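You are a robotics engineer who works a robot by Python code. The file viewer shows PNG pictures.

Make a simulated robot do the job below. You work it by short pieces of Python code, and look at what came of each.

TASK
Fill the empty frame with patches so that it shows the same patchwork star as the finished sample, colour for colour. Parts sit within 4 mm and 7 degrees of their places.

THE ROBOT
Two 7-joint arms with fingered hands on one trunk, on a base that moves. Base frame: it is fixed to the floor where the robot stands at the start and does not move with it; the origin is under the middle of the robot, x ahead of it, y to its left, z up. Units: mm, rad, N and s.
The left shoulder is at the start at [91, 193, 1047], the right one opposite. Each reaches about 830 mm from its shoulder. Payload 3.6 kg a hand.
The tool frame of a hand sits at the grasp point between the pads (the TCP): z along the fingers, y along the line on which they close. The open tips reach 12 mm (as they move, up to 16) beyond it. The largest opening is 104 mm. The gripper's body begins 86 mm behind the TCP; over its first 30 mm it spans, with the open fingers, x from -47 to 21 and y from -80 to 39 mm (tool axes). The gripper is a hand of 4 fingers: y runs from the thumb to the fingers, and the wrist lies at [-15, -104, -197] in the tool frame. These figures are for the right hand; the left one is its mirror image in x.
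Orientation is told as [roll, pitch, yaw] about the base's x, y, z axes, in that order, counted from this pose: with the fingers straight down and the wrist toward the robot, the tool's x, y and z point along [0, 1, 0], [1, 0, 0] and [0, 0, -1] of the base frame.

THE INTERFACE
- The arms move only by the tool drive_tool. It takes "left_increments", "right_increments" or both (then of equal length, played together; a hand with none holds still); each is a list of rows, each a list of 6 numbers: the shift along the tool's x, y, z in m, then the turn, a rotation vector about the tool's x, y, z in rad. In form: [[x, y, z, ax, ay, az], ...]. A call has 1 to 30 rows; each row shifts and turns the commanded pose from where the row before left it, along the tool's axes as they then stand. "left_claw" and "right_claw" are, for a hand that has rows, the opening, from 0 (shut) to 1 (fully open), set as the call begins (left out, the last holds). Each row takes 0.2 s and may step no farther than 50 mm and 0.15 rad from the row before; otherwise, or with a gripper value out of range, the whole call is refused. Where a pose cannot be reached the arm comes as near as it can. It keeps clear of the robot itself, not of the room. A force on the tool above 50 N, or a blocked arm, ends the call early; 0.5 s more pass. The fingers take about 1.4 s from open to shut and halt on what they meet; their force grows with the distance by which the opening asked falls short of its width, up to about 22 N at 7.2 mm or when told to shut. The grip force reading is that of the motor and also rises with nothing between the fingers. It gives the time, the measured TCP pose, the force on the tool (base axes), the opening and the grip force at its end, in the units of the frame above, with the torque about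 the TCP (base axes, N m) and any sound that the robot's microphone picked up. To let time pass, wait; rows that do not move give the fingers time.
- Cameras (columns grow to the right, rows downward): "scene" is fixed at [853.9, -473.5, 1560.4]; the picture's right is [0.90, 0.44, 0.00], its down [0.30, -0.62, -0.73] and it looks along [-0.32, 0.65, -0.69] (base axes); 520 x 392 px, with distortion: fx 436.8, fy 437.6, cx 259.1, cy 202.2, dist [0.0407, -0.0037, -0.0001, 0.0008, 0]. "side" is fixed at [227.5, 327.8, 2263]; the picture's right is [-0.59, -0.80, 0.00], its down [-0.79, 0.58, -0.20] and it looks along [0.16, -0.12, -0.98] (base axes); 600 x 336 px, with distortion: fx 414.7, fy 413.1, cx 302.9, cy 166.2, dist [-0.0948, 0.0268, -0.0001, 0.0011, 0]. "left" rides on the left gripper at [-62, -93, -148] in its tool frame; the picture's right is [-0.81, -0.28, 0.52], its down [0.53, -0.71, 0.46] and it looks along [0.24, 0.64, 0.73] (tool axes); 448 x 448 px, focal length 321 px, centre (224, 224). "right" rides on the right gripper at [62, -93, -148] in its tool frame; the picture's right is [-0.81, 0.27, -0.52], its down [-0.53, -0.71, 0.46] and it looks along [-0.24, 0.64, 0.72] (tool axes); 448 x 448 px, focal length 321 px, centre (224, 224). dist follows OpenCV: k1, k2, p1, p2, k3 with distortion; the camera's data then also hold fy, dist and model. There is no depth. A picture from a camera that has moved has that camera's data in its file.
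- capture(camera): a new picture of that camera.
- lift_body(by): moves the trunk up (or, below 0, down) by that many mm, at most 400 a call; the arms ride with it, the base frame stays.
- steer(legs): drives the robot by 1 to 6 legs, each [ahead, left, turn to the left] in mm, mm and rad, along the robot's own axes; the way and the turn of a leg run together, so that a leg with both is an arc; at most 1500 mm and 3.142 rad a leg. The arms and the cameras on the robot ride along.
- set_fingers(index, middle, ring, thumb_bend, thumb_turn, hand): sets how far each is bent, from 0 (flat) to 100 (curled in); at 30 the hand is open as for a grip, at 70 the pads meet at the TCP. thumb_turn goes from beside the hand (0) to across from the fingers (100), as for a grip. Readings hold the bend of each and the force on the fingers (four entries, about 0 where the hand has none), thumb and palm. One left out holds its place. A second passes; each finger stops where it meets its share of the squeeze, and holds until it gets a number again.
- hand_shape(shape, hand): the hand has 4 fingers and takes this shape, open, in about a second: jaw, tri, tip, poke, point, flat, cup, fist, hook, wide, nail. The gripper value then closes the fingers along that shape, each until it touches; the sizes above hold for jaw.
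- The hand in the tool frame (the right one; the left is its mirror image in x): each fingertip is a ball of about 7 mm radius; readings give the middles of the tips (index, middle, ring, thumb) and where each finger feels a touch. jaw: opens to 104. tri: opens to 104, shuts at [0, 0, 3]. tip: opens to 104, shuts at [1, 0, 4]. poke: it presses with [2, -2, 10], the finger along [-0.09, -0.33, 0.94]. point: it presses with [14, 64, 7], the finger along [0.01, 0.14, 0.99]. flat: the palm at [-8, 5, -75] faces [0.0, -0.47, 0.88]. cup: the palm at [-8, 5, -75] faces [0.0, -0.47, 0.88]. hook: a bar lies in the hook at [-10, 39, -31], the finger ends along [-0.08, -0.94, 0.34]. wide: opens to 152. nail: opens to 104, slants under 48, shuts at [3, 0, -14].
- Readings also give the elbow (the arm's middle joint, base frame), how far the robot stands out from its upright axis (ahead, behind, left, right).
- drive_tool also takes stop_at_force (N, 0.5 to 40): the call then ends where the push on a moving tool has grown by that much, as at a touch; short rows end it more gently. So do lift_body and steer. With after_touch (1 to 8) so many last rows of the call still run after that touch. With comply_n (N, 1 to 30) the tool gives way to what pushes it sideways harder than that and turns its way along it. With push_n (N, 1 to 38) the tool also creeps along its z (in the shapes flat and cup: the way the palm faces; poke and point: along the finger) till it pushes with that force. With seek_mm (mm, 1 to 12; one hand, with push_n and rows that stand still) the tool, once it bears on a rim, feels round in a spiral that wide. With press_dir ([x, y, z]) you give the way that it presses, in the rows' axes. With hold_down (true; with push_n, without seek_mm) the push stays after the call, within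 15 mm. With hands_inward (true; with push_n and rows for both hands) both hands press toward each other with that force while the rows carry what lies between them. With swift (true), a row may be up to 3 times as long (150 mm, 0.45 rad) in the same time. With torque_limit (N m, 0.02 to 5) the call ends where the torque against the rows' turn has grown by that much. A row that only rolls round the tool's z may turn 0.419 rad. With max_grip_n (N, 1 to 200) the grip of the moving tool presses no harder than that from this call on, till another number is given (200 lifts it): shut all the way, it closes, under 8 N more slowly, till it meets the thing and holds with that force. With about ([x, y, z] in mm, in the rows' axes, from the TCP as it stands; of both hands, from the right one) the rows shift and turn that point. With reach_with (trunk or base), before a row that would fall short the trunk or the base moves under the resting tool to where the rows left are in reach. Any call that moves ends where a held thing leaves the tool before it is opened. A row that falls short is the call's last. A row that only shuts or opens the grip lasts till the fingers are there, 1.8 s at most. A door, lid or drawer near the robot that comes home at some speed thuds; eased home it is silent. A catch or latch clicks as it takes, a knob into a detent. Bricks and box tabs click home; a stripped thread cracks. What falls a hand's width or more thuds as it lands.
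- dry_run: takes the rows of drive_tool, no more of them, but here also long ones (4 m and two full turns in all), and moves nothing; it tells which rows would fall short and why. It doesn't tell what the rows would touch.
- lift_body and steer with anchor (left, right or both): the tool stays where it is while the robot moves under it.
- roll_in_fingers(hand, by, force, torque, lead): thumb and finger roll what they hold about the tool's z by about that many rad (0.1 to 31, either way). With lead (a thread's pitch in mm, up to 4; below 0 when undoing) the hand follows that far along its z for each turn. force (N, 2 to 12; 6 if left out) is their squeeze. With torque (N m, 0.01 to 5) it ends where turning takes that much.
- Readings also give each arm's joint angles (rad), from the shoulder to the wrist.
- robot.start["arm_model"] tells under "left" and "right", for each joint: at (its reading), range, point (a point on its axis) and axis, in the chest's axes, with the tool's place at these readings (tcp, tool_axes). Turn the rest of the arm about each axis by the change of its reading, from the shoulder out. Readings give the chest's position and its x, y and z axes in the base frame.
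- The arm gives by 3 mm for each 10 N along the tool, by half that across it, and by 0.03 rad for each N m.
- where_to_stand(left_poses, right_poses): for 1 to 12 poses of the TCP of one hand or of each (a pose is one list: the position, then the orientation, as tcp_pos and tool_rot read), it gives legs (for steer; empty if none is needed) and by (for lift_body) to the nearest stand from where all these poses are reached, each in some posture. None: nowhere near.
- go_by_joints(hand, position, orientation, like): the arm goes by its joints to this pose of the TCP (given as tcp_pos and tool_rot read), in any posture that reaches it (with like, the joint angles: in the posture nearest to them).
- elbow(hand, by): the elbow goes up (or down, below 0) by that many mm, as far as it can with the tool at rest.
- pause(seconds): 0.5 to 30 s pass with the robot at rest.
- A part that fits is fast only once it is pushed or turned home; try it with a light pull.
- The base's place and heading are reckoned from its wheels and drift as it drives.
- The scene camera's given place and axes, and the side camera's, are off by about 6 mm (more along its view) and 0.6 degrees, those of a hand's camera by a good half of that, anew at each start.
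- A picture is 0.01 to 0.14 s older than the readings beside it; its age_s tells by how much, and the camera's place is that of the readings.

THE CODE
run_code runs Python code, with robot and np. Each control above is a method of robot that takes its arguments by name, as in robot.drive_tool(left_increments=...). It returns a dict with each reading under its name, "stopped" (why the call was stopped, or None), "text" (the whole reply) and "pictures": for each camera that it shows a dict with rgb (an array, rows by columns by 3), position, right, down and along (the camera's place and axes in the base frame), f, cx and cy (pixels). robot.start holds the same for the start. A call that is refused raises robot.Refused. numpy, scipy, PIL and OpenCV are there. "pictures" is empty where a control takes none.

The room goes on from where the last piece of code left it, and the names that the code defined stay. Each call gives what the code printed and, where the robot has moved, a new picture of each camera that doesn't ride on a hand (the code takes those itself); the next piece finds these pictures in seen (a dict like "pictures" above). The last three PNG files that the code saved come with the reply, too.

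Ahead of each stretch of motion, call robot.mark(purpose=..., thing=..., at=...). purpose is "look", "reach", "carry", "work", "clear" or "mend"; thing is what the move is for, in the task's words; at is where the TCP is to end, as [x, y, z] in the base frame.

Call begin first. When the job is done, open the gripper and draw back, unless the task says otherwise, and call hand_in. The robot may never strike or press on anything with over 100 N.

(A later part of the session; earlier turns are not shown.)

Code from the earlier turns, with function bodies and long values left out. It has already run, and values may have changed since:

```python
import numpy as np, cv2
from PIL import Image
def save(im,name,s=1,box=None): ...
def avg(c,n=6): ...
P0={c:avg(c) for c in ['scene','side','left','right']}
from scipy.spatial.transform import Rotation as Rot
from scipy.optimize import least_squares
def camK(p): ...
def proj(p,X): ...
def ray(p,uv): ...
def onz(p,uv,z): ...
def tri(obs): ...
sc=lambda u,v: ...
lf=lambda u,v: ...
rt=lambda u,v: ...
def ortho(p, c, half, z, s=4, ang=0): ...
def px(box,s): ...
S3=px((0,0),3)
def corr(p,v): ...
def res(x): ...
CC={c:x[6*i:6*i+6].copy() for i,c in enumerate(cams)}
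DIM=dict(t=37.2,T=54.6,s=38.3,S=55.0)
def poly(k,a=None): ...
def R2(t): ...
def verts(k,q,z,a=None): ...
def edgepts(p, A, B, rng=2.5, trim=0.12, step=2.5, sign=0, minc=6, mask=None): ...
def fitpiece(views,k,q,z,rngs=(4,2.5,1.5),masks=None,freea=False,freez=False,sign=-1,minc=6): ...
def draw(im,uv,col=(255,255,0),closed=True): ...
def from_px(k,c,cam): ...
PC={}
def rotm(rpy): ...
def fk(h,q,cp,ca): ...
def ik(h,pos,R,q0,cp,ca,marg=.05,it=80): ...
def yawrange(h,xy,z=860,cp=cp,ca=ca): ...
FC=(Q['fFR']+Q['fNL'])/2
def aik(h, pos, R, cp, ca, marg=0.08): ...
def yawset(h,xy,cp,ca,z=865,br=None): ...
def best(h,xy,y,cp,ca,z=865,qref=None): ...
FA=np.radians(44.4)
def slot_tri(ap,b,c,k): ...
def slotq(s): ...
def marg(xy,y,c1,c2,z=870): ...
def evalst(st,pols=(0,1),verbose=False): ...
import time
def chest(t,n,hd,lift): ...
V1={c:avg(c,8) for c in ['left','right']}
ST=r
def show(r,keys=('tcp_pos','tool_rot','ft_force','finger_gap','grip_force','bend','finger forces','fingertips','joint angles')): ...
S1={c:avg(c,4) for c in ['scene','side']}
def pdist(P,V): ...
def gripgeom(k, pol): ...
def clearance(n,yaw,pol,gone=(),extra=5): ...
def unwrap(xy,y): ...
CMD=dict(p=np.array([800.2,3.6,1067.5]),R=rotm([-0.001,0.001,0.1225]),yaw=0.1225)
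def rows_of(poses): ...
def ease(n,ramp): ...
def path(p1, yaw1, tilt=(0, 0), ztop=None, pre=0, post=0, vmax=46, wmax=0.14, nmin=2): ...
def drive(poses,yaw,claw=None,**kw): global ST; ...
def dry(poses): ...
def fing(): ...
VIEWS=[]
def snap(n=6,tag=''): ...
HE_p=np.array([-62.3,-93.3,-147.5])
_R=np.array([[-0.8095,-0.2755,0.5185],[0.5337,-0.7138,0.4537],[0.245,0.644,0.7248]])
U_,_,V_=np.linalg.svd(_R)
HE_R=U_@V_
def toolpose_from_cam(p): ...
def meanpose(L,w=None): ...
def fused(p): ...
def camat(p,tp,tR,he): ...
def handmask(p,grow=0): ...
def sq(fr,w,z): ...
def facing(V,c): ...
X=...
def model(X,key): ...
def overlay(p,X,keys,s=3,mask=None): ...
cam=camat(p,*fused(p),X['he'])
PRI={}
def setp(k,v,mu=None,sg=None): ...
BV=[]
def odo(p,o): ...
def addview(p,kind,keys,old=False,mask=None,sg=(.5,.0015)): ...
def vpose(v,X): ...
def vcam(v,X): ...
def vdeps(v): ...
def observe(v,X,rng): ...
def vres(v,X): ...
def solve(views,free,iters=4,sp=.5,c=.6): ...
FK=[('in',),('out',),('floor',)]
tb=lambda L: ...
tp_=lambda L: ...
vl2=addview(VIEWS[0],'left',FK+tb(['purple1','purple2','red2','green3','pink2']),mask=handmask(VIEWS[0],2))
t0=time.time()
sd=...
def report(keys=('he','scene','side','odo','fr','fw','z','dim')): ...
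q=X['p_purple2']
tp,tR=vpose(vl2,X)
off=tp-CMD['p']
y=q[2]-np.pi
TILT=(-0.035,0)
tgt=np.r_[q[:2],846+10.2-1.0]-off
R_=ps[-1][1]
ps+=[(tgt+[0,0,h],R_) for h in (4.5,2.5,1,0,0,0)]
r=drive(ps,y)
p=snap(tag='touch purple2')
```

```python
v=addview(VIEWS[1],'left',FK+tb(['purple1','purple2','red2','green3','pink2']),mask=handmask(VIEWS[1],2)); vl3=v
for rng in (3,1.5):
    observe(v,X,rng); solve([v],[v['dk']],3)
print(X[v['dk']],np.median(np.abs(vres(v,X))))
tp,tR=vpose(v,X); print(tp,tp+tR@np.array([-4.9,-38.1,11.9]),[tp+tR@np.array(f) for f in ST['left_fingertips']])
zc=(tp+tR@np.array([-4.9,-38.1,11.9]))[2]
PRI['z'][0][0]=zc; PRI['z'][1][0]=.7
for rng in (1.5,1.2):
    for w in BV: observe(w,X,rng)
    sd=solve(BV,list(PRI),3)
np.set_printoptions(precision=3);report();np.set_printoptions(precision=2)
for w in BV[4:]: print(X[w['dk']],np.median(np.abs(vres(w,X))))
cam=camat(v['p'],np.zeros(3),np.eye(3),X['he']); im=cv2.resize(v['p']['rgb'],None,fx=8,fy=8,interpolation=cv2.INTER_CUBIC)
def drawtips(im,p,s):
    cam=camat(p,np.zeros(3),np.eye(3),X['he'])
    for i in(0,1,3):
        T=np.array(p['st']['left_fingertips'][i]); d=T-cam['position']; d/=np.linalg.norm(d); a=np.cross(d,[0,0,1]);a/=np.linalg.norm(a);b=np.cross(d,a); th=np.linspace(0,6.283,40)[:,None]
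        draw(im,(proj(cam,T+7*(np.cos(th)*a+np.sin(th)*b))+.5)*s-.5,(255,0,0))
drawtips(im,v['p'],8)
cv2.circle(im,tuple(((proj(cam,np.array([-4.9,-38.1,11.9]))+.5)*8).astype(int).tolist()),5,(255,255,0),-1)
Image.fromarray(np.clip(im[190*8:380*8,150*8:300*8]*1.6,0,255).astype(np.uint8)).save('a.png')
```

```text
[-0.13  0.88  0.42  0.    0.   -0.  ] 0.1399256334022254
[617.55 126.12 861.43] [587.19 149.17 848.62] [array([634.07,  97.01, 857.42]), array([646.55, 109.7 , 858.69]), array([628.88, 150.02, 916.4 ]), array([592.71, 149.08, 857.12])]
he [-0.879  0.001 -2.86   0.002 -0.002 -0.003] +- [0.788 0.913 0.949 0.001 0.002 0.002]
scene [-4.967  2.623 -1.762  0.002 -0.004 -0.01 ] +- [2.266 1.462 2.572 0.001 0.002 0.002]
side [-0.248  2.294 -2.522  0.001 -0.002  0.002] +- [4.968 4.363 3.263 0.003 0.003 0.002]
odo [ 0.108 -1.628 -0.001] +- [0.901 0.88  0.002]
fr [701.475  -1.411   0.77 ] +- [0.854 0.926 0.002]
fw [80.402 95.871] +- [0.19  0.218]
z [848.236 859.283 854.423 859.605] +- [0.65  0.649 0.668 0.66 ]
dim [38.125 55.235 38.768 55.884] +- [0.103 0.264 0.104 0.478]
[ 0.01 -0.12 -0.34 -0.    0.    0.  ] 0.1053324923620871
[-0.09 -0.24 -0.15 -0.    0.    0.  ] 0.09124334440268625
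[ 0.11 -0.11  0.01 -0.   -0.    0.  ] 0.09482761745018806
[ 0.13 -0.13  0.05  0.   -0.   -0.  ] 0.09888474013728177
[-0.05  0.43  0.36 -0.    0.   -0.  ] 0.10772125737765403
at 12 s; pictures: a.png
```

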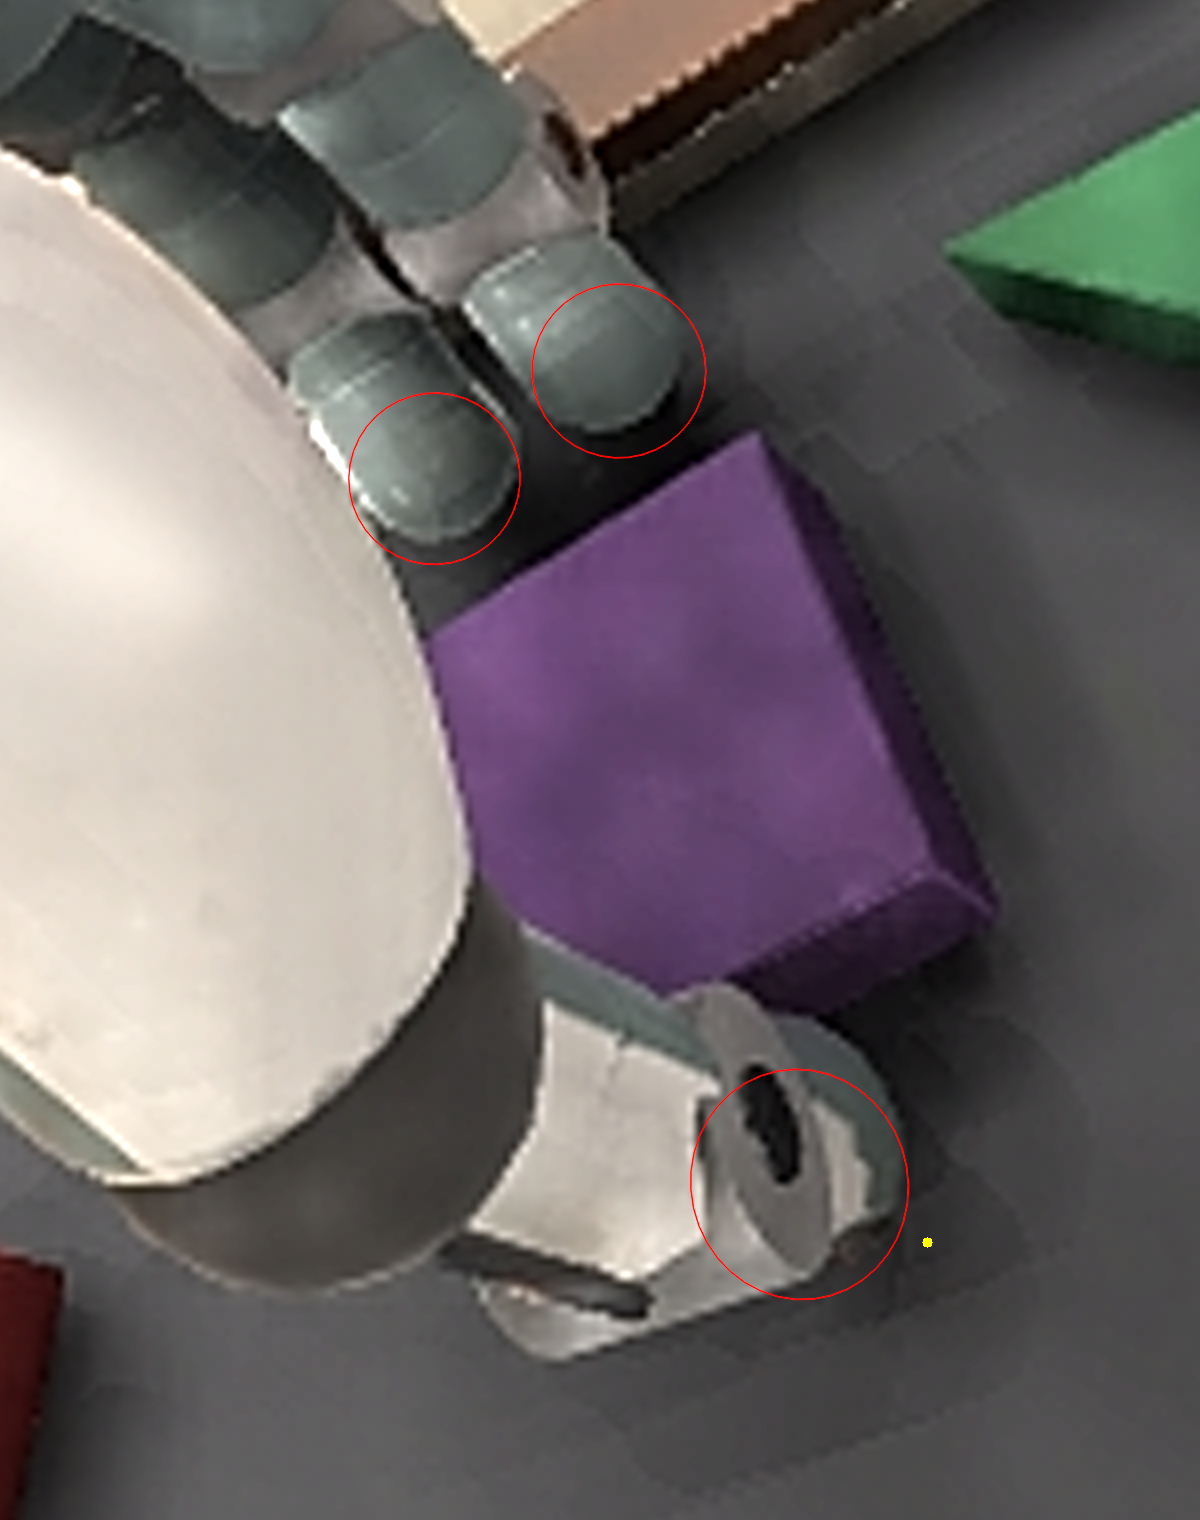

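```python
tp,tR=vpose(vl3,X); print('h touch',tp[2]-X['z'][0])
tp2,tR2=vpose(vl2,X); dp=tp2-vl2['p']['cmd'][0]; dR=tR2@vl2['p']['cmd'][1].T; print(dp)
CMD['p']=CMD['p']+dp*[1,.7,1]; CMD['R']=Rot.from_rotvec(Rot.from_matrix(dR).as_rotvec()*.6).as_matrix()@CMD['R']
q=X['p_purple2']; y=q[2]-np.pi
ps=path([q[0],q[1],X['z'][0]+14.7],y,(0,0),nmin=3)
r=drive(ps,y); fing()
r=drive([ps[-1]],y,claw=0,max_grip_n=4); fing()
p=snap(tag='held purple2'); save(p['rgb'],'a.png',7,(150,190,320,380))
```

```text
h touch 13.141056018991094
[ 1.93  1.04 -1.25]
t 13.2 cmd [617.47 127.2  862.94] off [-1.07 -1.7   2.26] mrad [-1. -4.  0.] F [-0.2, -0.1, 0.8] gap 49.4 grip 0.1
[[-9.1, 32.1, 4.8], [8.7, 32.1, 3.5], [24.9, -7.4, -55.2], [0.8, -31.5, 3.8]] [0.0, 0.0, 0.1, 0.0, 0.0, 0.1] [0.826, 1.422, -1.148, 1.836, 1.808, -0.496, -0.848] []
t 14.5 cmd [617.47 127.2  862.94] off [-1.07 -1.5   2.36] mrad [-4. -6.  1.] F [-1.1, -0.5, 0.3] gap 36.4 grip 4.2
[[-9.1, 23.2, 4.4], [7.8, 24.1, 4.0], [25.3, -7.0, -58.3], [-0.4, -26.1, 2.9]] [1.8, 1.6, 0.1, 0.1, 3.3, 0.1] [0.826, 1.422, -1.148, 1.836, 1.81, -0.496, -0.85] [('left_touch', [[-9.2, 19.4, 5.2], [8.3, 18.1, 5.1], None, [0.0, -19.4, 4.5]])]
at 14 s; pictures: scene, side, a.png
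```

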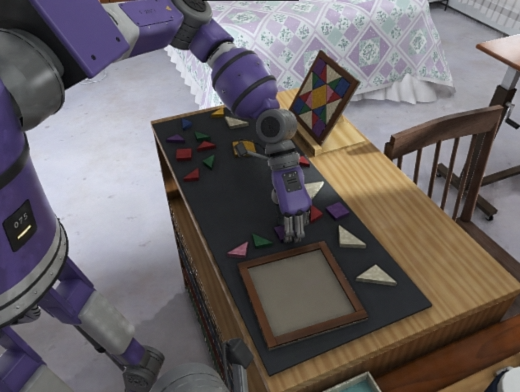

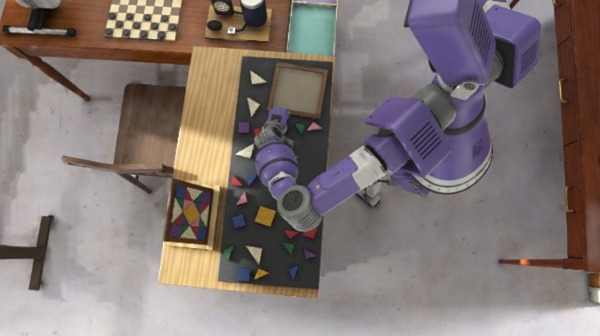

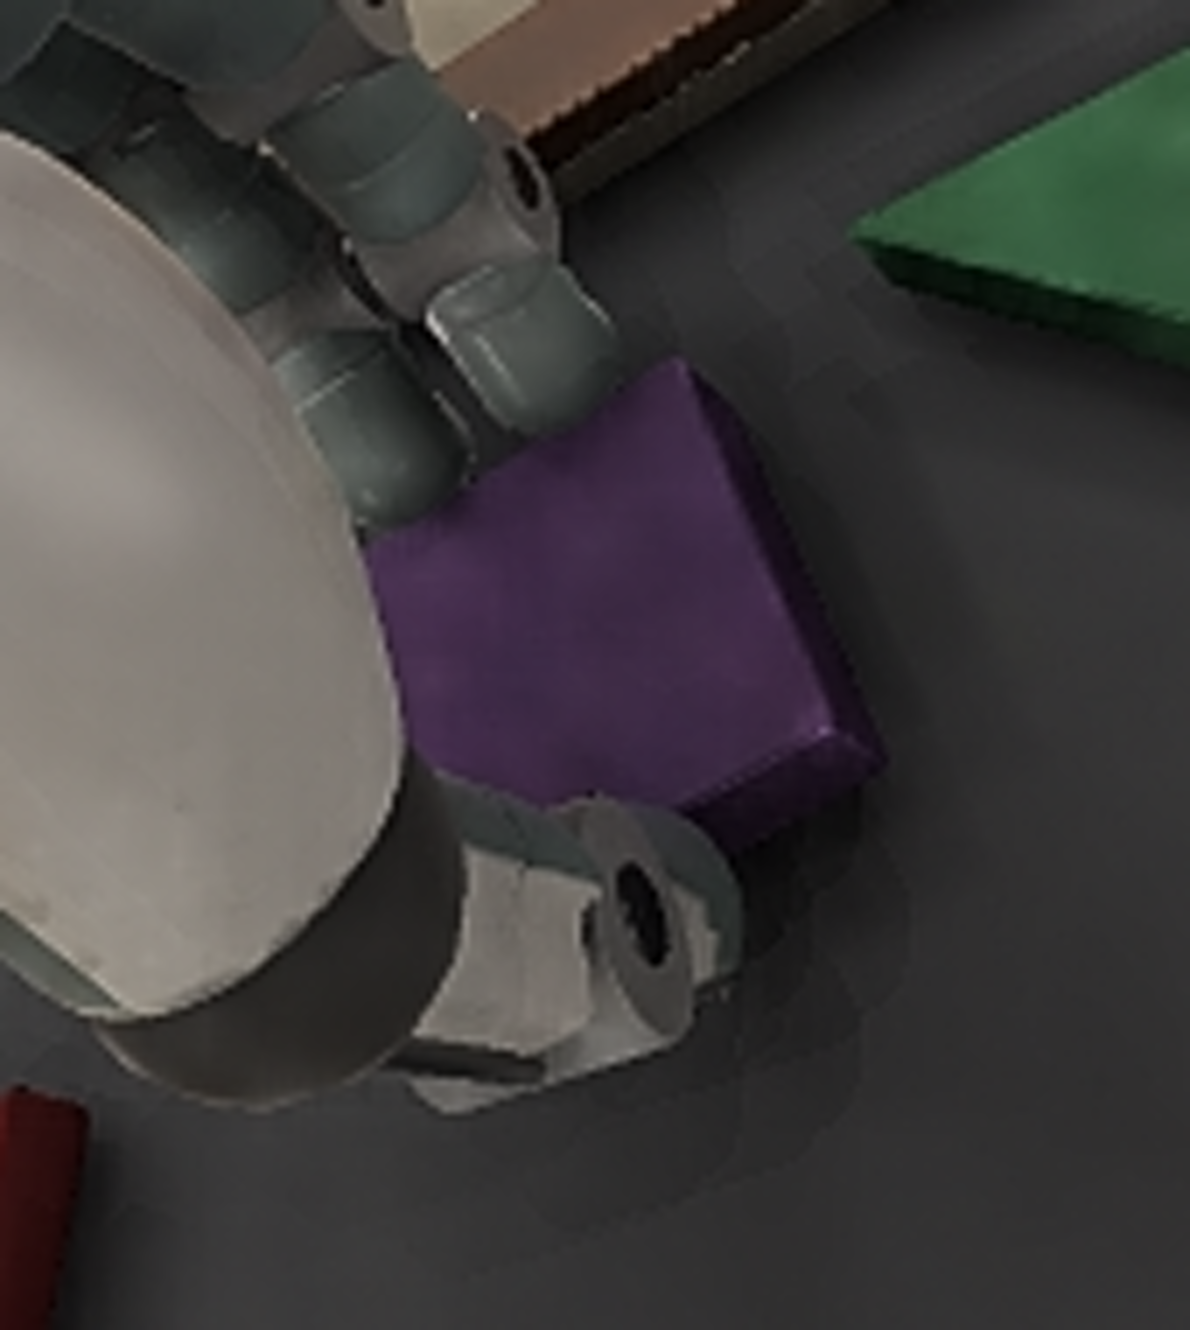

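```python
DIM.update(dict(zip('tTsS',X['dim']))); TH=X['z'][1]-X['z'][0]
ONMAT=set(PC)
def fitview(p,keys,free=(),rngs=(4,2.5,1.3),mask=None,sg=(.5,.0015)):
    v=addview(p,'left',keys,mask=handmask(p,2) if mask is None else mask,sg=sg)
    for rng in rngs:
        observe(v,X,rng); s=solve([v],[v['dk']]+list(free),3,c=max(.6,rng/3))
    r=vres(v,X); v['sd']=s
    print('view',len(BV)-1,'n',len(r),'med',round(float(np.median(np.abs(r))),2) if len(r) else None,'dev',X[v['dk']][:3],np.round(X[v['dk']][3:]*1000,1),'vs cmd',vpose(v,X)[0]-p['cmd'][0],np.round(Rot.from_matrix(vpose(v,X)[1]@p['cmd'][1].T).as_rotvec()*1000))
    return v
def prism(k,t,R):
    V=np.c_[poly(k),np.zeros(len(poly(k)))]; return V@R.T+t,(V-[0,0,TH])@R.T+t
def fitheld(p,k,t0,R0_,sg=(1,1,.4,.02,.02,.05),rngs=(3,2,1.2),mask=None,cam=None,minc=5):
    # pose of the held patch's top face in the tool frame
    if cam is None: cam=camat(p,np.zeros(3),np.eye(3),X['he'])
    if mask is None: mask=handmask(p,0)
    x=np.zeros(6); sg=np.array(sg); c=cam['position']
    P_=lambda x:(t0+x[:3],Rot.from_rotvec(x[3:]).as_matrix()@R0_)
    for rng in rngs:
        t,R=P_(x); top,bot=prism(k,t,R); f=facing((top-t)@R,(c-t)@R); obs=[]
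        for e in range(len(top)):
            for lv,V in((0,top),(1,bot)):
                A,B=V[e],V[(e+1)%len(V)]; a,b=proj(cam,np.array([A,B])); d=(b-a)/np.linalg.norm(b-a); nn=np.array([-d[1],d[0]])
                wall=abs((proj(cam,bot[e])-proj(cam,top[e]))@nn)
                if lv==1 and(f[e]<0 or wall<4): continue
                if lv==0 and f[e]>0 and .5<wall<2.5: continue
                E=edgepts(cam,A,B,min(rng,max(1,wall/2.2)) if f[e]>0 else rng,sign=-1 if(lv==0 and f[e]>0 and wall>2) else 0,mask=mask,step=2,trim=.08,minc=minc)
                if E: obs.append((lv,e,np.array([o[0] for o in E]),np.array([o[1] for o in E]),E[0][2]))
        def f_(x):
            VV=prism(k,*P_(x)); r=np.concatenate([(proj(cam,VV[lv][e]+(VV[lv][(e+1)%len(top)]-VV[lv][e])*t[:,None])-u)@n for lv,e,t,u,n in obs])
            cc=max(.6,rng/3); return np.r_[np.sign(r)*cc*np.sqrt(np.log1p((r/cc)**2))/.5,x/sg]
        s=least_squares(f_,x,x_scale=sg); x=s.x
    r=s.fun[:-6]*.5; sdv=np.sqrt(np.diag(np.linalg.inv(s.jac.T@s.jac)))
    print('held n',[(lv,e,len(t)) for lv,e,t,u,n in obs],'med',round(float(np.median(np.abs(r))),2),'shift',x[:3],'deg',np.degrees(x[3:]),'sd',sdv[:3],np.degrees(sdv[3:]))
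    return P_(x)
def heldpic(p,k,H,name,box=(150,190,330,390),s=6,extra=None,gain=1.3):
    cam=camat(p,np.zeros(3),np.eye(3),X['he']); im=cv2.resize(np.clip(p['rgb']*gain,0,255).astype(np.uint8),None,fx=s,fy=s,interpolation=cv2.INTER_CUBIC)
    if H is not None:
        top,bot=prism(k,*H); draw(im,(proj(cam,top)+.5)*s-.5); draw(im,(proj(cam,bot)+.5)*s-.5,(0,255,255))
    for c,V,col in (extra or []): draw(im,(proj(c,V)+.5)*s-.5,col)
    Image.fromarray(im[box[1]*s:box[3]*s,box[0]*s:box[2]*s]).save(name)
p=VIEWS[2]; v=fitview(p,FK+tb(['purple1','red2','green3','pink2']))
tp,tR=vpose(v,X); print('h',tp[2]-X['z'][0])
q=X['p_purple2']; Rz=lambda a:Rot.from_rotvec([0,0,a]).as_matrix()
H=(tR.T@(np.r_[q[:2],X['z'][1]]-tp),tR.T@Rz(q[2])); print(H[0])
H=fitheld(p,'s',*H,sg=(2,2,.3,.01,.01,.1),rngs=(4,2,1.2),minc=3); print(H[0],tp+tR@H[0])
heldpic(p,'s',H,'a.png',gain=1.8)
```

```text
view 9 n 490 med 0.12 dev [0.77 1.15 0.41] [0.7 1.2 0.3] vs cmd [ 0.07 -0.8   2.47] [-4. -4.  0.]
h 17.168048621098137
[ 0.52 -0.65  6.12]
held n [(0, 0, 24), (1, 0, 23), (0, 3, 1), (1, 3, 9)] med 0.12 shift [-0.57 -0.47  0.01] deg [-0.13  0.04  0.27] sd [0.09 0.19 0.3 ] [0.57 0.36 0.32]
[-0.05 -1.12  6.13] [616.74 127.12 859.27]
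at 14 s; pictures: a.png
```

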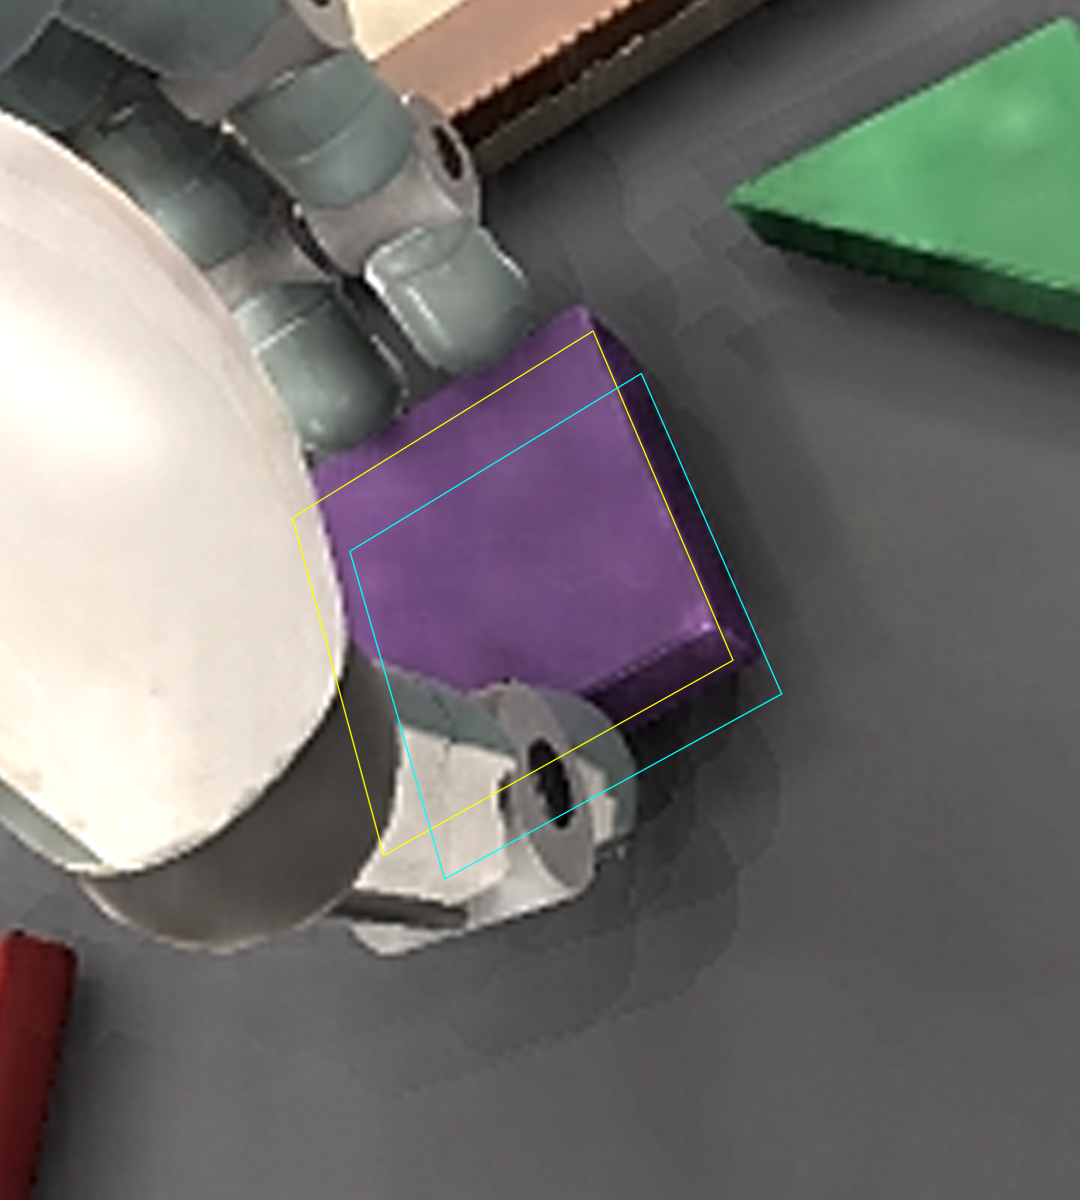

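```python
def handmask(p,grow=0):
    m=np.zeros((448,448),np.uint8)
    cv2.fillPoly(m,[(np.array([(0,490),(100,480),(230,435),(350,395),(435,410),(480,455),(500,520),(495,580),(460,625),(520,680),(588,765),(622,865),(650,930),(650,1010),(600,1058),(540,1068),(485,1035),(405,990),(315,890),(275,965),(205,1055),(60,1152),(45,1195),(0,1260)])/3).astype(np.int32)],1)
    cam=camat(p,np.zeros(3),np.eye(3),np.zeros(6)); T=np.array(p['st']['left_fingertips']); U=proj(cam,T)+TIPOFF
    it=lambda u:tuple(np.round(u).astype(int).tolist())
    for u,b in ((U[0],(165,175)),(U[1],(160,205))):
        cv2.line(m,it(u),b,1,23); cv2.line(m,it(u*.7+np.array(b)*.3+[5,-6]),(b[0]+10,b[1]-5),1,26)
    cv2.line(m,it(U[3]+[0,-2]),(180,305),1,33); cv2.line(m,it(U[3]+[-4,-4]),it(U[3]+[-28,8]),1,38)
    if grow: m=cv2.dilate(m,np.ones((2*grow+1,)*2,np.uint8))
    return m.astype(bool)
TIPOFF=np.array([-1.5,-2.5])
def gradimg(p):
    if 'gx' not in p:
        f=cv2.GaussianBlur(np.sqrt(p['rgb'].astype(np.float32)+4)*16,(0,0),.8); p['gx']=cv2.Sobel(f,cv2.CV_32F,1,0)/8; p['gy']=cv2.Sobel(f,cv2.CV_32F,0,1)/8
    return p['gx'],p['gy']
def coarse(p,cam,k,t0,R0_,mask,span=4.5,da=(-6,-3,0,3,6),step=.5,cap=14):
    gx,gy=gradimg(p); c=cam['position']; best=(-1,)
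    D=np.arange(-span,span+.01,step); DX,DY=[a.ravel() for a in np.meshgrid(D,D)]; OFF=np.c_[DX,DY,0*DX]
    for a in np.radians(da):
        R=Rz(a)@R0_; top,bot=prism(k,t0,R); f=facing((top-t0)@R,(c-t0)@R); P=[];N=[]
        for e in range(len(top)):
            for lv,V in((0,top),(1,bot)):
                if lv==1 and f[e]<.15: continue
                A,B=V[e],V[(e+1)%len(V)]; ab=proj(cam,np.array([A,B])); d=ab[1]-ab[0]; n=max(3,int(np.linalg.norm(d)/3)); d/=np.linalg.norm(d)
                P.append(A+(B-A)*np.linspace(.06,.94,n)[:,None]); N.append(np.tile([-d[1],d[0]],(n,1)))
        P=np.vstack(P);N=np.vstack(N); U=proj(cam,P[None]+OFF[:,None]).astype(np.float32)
        g=np.linalg.norm(cv2.remap(gx,U[...,0],U[...,1],1)*N[None,:,0:1]+cv2.remap(gy,U[...,0],U[...,1],1)*N[None,:,1:2],axis=2)
        mk=cv2.remap(mask.astype(np.float32),U[...,0],U[...,1],1,borderValue=1)
        sc_=(np.minimum(g,cap)*(1-mk)+mk*cap*.45).mean(1)-.01*(DX**2+DY**2)-.004*np.degrees(a)**2; i=np.argmax(sc_)
        if sc_[i]>best[0]: best=(sc_[i],t0+OFF[i],R,OFF[i],np.degrees(a))
    print('coarse',round(float(best[0]),1),best[3][:2],round(best[4],1)); return best[1],best[2]
def toolcam(p): return camat(p,np.zeros(3),np.eye(3),X['he'])
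H=coarse(p,toolcam(p),'s',*H,handmask(p))
H=fitheld(p,'s',*H,sg=(2,2,.3,.01,.01,.1),rngs=(2,1.2),minc=3); print(H[0],tp+tR@H[0])
heldpic(p,'s',H,'a.png',gain=1.8)
Image.fromarray(overlay(vcam(v,X),X,v['keys'],mask=handmask(p))).save('b.png')
```

```text
coarse 8.4 [-0.5  4. ] 0.0
held n [(0, 0, 24), (1, 0, 23), (0, 1, 4), (0, 3, 9), (1, 3, 11)] med 0.13 shift [ 0.47 -0.1   0.09] deg [-0.35 -0.05  0.02] sd [0.09 0.17 0.28] [0.37 0.35 0.26]
[-0.08  2.78  6.22] [619.51 124.37 859.2 ]
at 14 s; pictures: a.png, b.png
```

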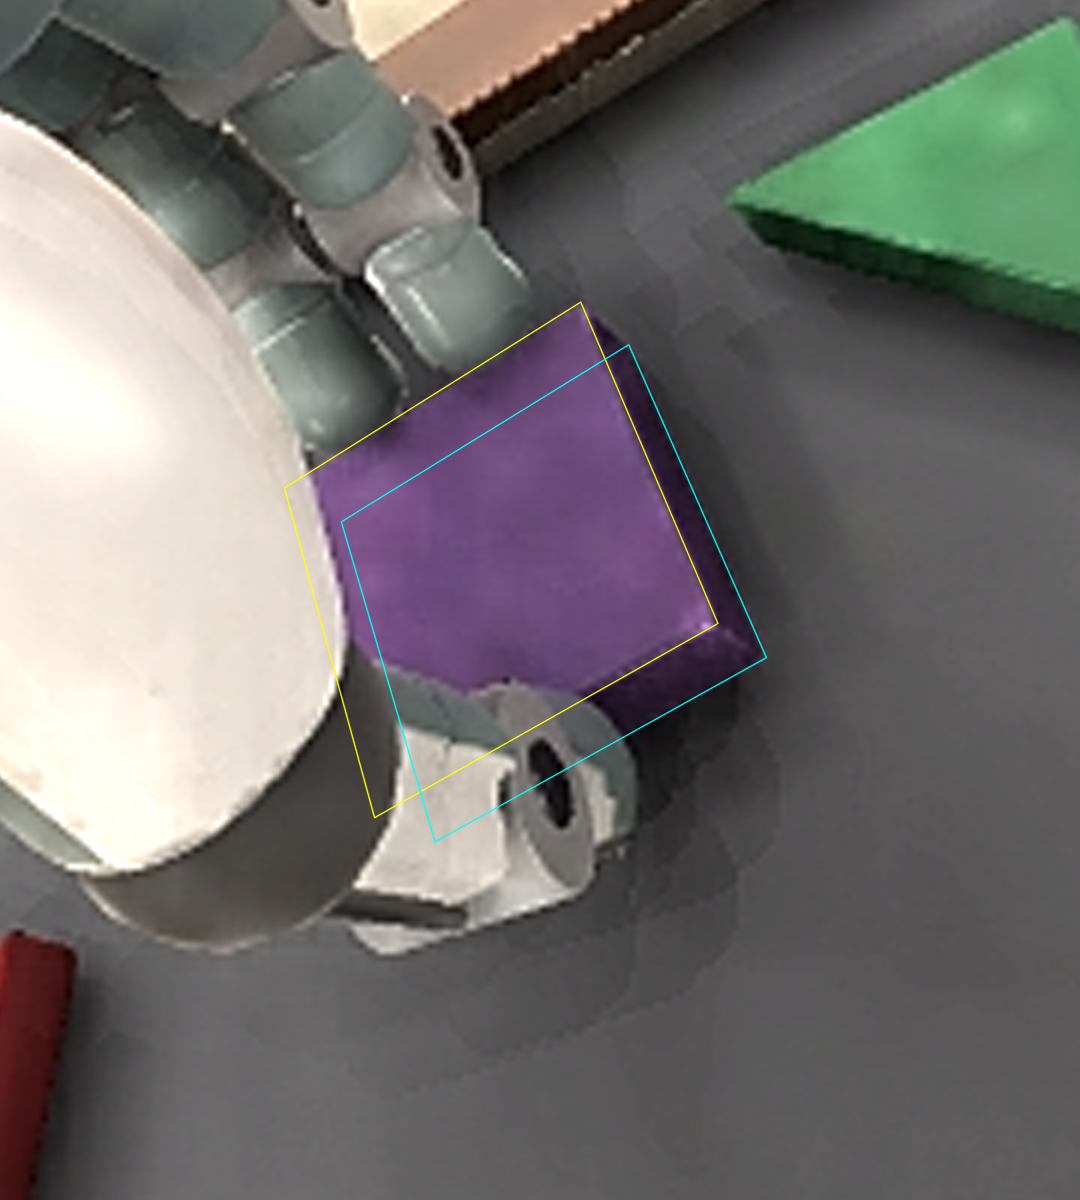

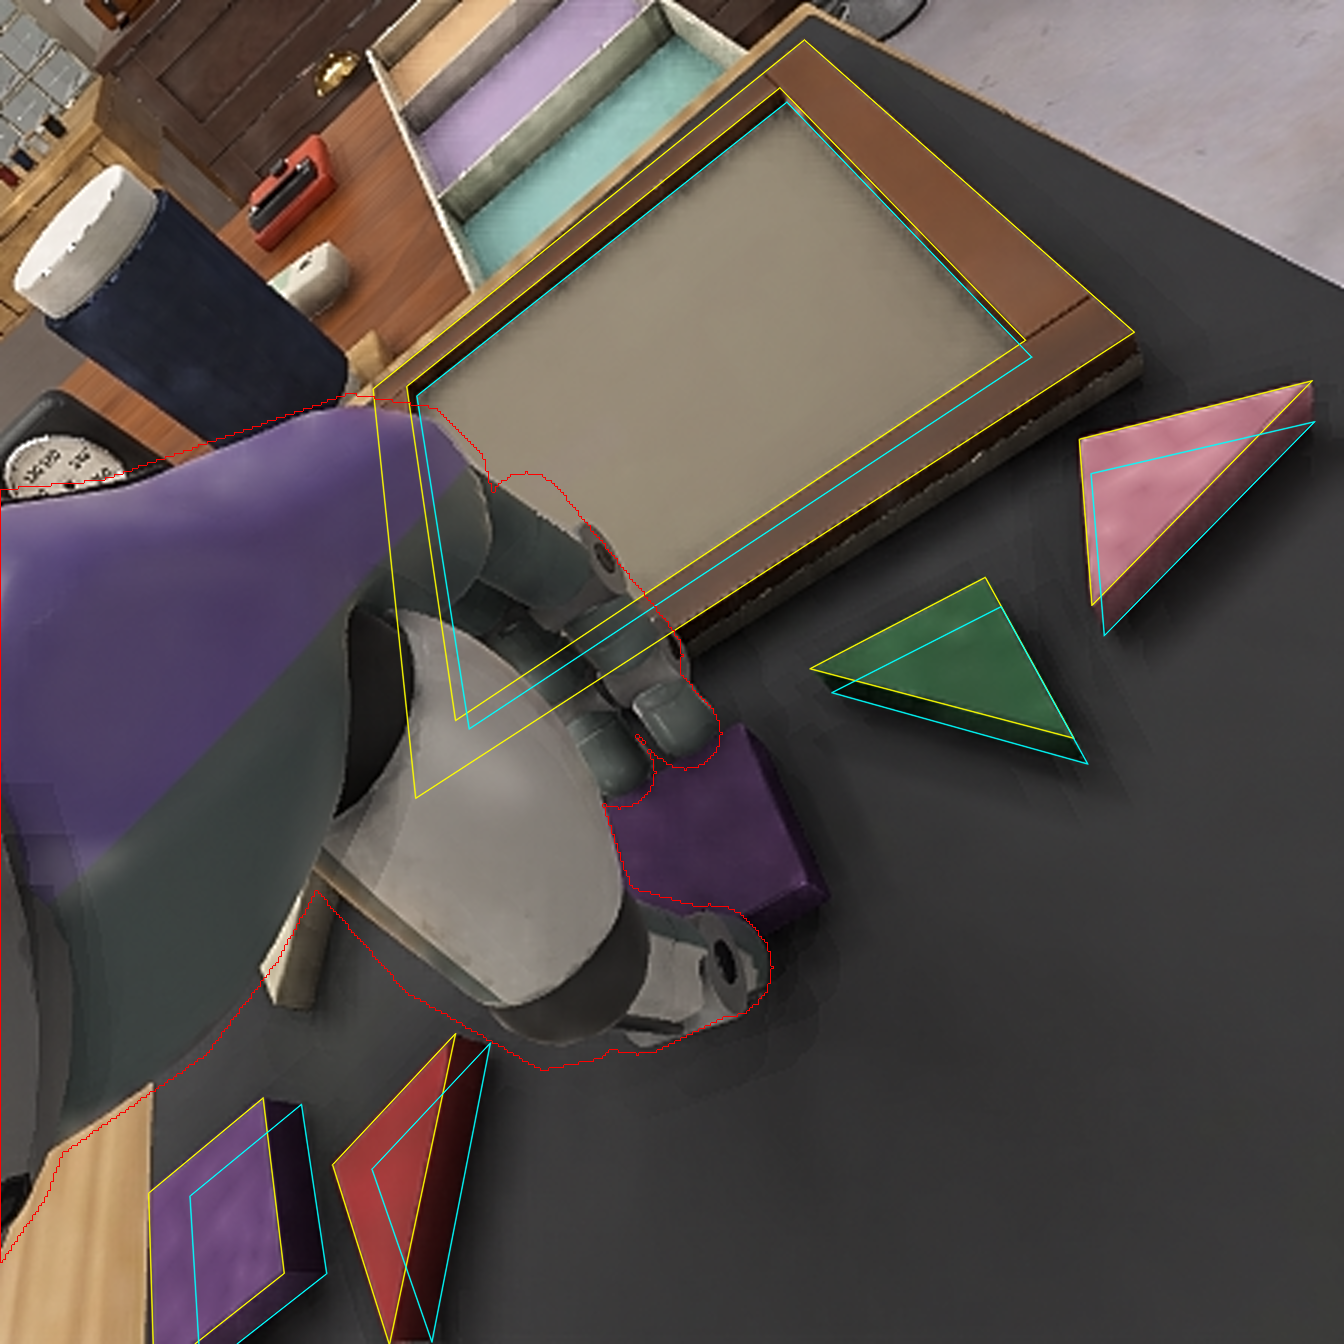

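```python
def fax(): a=X['fr'][2]; return np.array([np.sin(a),-np.cos(a)]),np.array([np.cos(a),np.sin(a)])
def f2w(uv): u,v=fax(); return X['fr'][:2]+uv[0]*u+uv[1]*v
def w2f(xy): u,v=fax(); d=np.asarray(xy)[...,:2]-X['fr'][:2]; return np.stack([d@u,d@v],-1)
def rebase(v,gain=1.):
    tp,tR=vpose(v,X); CMD['p']=CMD['p']+gain*(tp-CMD['p']); w=Rot.from_matrix(tR@CMD['R'].T).as_rotvec()*gain
    CMD['R']=Rot.from_rotvec(w).as_matrix()@CMD['R']; CMD['yaw']+=w[2]
def tool_for(H,xy,ang,zbot,near,sym,level=False):
    # tool pose that puts the held patch at xy, ang with its underside at zbot
    Rp=rotm([0,0,0])@H[1]; a0=np.arctan2(Rp[1,0]-Rp[0,1],Rp[0,0]+Rp[1,1]); y=ang-a0; per=2*np.pi/sym
    y=near+(y-near+per/2)%per-per/2; R=rotm([0,0,y]); tilt=(0,0)
    if level:
        R=Rz(y+a0)@H[1].T; tilt=tuple(Rot.from_matrix(rotm([0,0,y]).T@R).as_rotvec()[:2])
    c=H[0]-H[1][:,2]*TH*.7
    return np.r_[xy,zbot+TH*.3]-R@c,y,tilt
rebase(v,.6)
ONMAT.discard('purple2')
pos,y,tl=tool_for(H,f2w([58.5,-58.5]),X['fr'][2],X['z'][3]+4,np.radians(-46),4)
ps=path(pos,y,ztop=900,pre=2,post=1); print(len(ps),pos,np.degrees(y),dry(ps))
robot.mark(purpose='carry',thing='purple square patch',at=[float(a) for a in pos])
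r=drive(ps,y); fing()
p=snap(tag='hover sBR'); save(p['rgb'],'a.png',3)
```

```text
10 [698.31 -82.08 880.87] -45.55986238765067 every row is in reach
left fingertips at the last pose, as now bent (base frame): [[708.0, -106.0, 876.0], [720.0, -94.0, 876.0], [710.0, -60.0, 939.0], [679.0, -64.0, 877.0]]
t 16.8 cmd [698.31 -82.08 880.87] off [-0.51 -0.62 -0.37] mrad [-1.  1.  3.] F [0.2, -0.7, 0.2] gap 36.3 grip 4.3
[[-9.1, 23.2, 4.4], [7.8, 24.1, 4.0], [25.3, -5.3, -61.8], [-0.4, -26.1, 2.9]] [1.7, 1.6, 0.1, 0.0, 3.1, 0.0] [1.026, 0.89, -1.189, 1.943, 0.956, -0.833, 0.084] [('left_touch', [[-8.5, 18.7, 4.7], [7.9, 18.1, 5.1], None, [0.4, -20.2, 4.9]])]
at 17 s; pictures: scene, side, a.png
```

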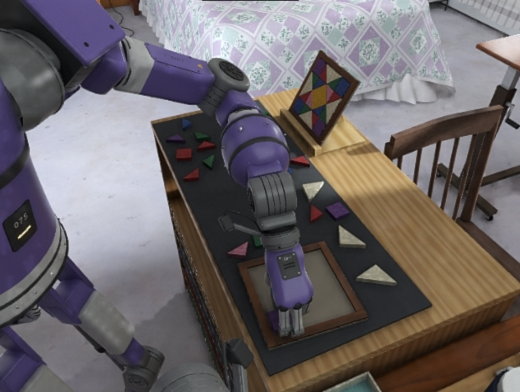

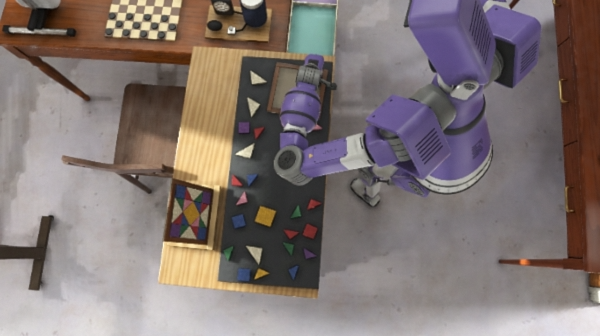

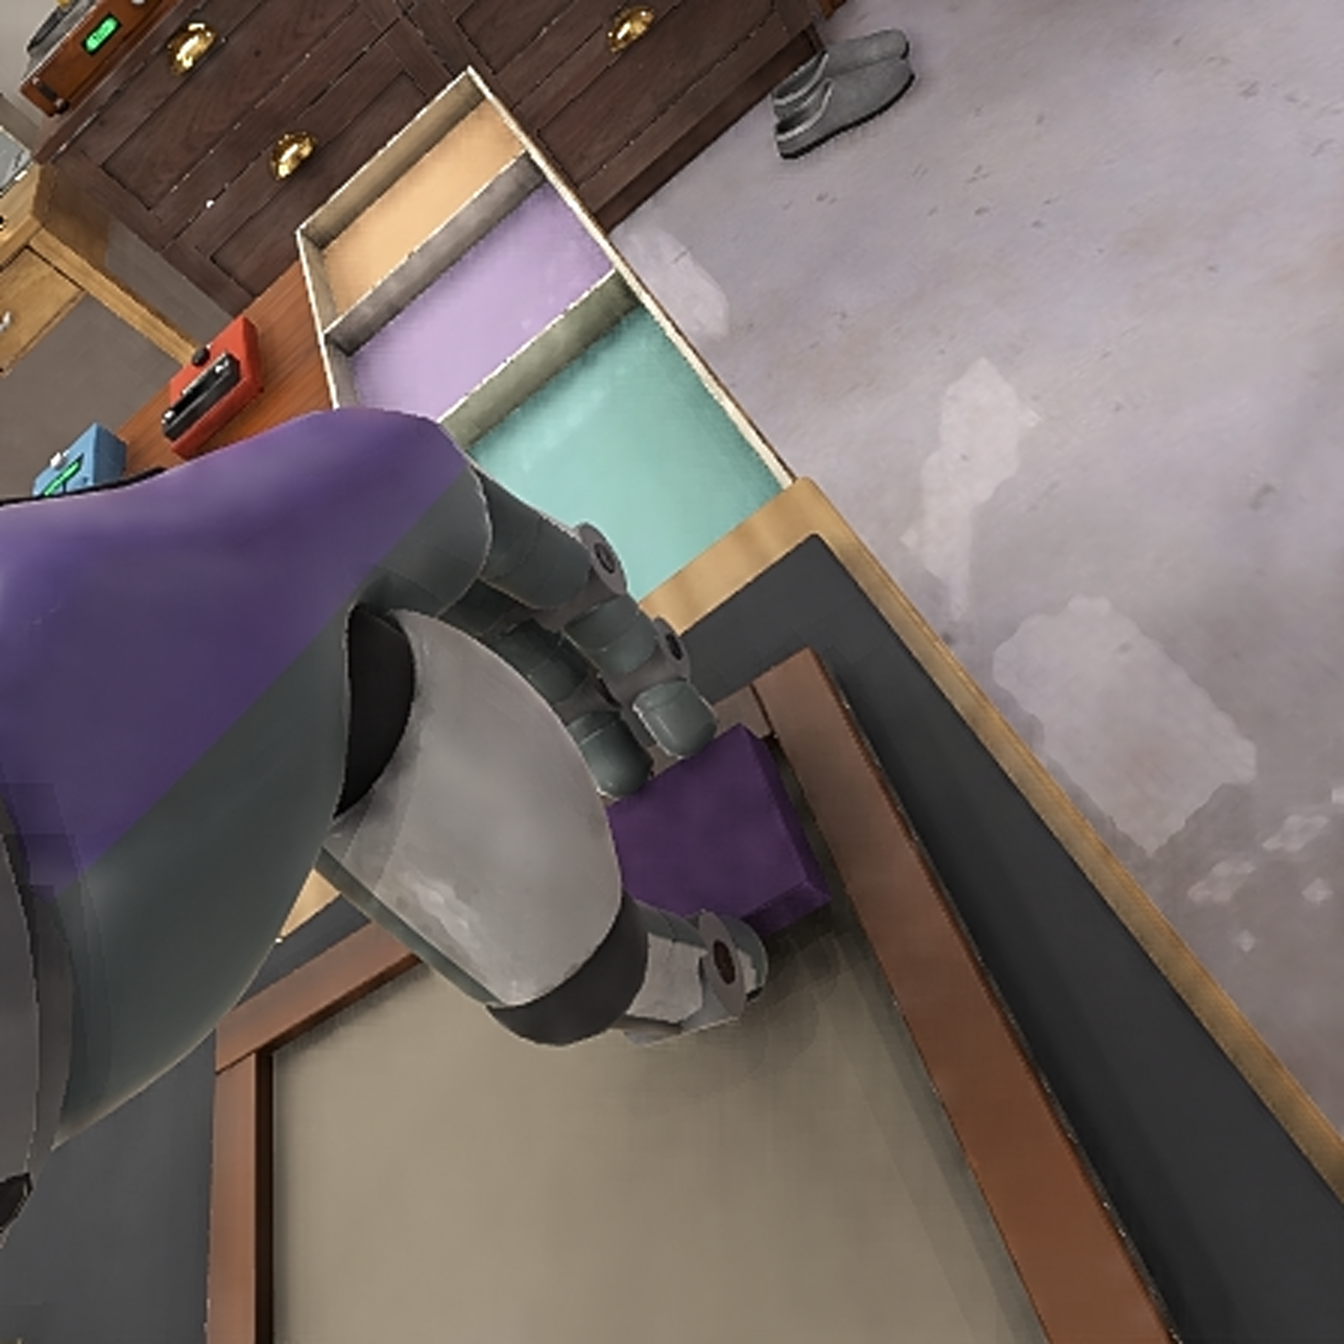

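```python
def heldmask(p,k,H,grow=3):
    m=handmask(p,0).astype(np.uint8); U=proj(toolcam(p),np.vstack(prism(k,*H)))
    cv2.fillConvexPoly(m,cv2.convexHull(np.round(U).astype(np.int32)),1)
    return cv2.dilate(m,np.ones((2*grow+1,)*2,np.uint8)).astype(bool)
def heldworld(v,k,H):
    tp,tR=vpose(v,X); t=tp+tR@H[0]; R=tR@H[1]; top,bot=prism(k,t,R)
    a=np.arctan2(R[1,0]-R[0,1],R[0,0]+R[1,1])
    print('held: uv',w2f(bot.mean(0)),'ang',round(np.degrees(a-X['fr'][2]),2),'underside over floor',bot[:,2]-X['z'][2],'tcp over floor',round(tp[2]-X['z'][2],2)); return t,R
v=fitview(p,FK,mask=heldmask(p,'s',H))
H=fitheld(p,'s',*H,rngs=(2,1.2),minc=3); heldworld(v,'s',H)
heldpic(p,'s',H,'a.png',extra=[(vcam(v,X),model(X,('in',)),(255,0,0))])
Image.fromarray(overlay(vcam(v,X),X,v['keys'])).save('b.png')
print(v['sd'])
```

```text
view 10 n 97 med 0.1 dev [ 0.32  0.16 -0.11] [ 0.3 -0.4 -2.2] vs cmd [ 0.43 -1.16 -1.06] [-2.  1.  0.]
held n [(0, 0, 24), (1, 0, 23), (0, 1, 5), (0, 3, 9), (1, 3, 11)] med 0.13 shift [-0.19 -0.09 -0.21] deg [ 2.04  0.18 -0.33] sd [0.11 0.21 0.36] [0.44 0.42 0.27]
held: uv [ 59.17 -59.19] ang 90.34 underside over floor [8.94 7.68 7.74 9.  ] tcp over floor 25.38
{'v10': array([0.2 , 0.13, 0.25, 0.  , 0.  , 0.  ])}
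at 17 s; pictures: a.png, b.png
```

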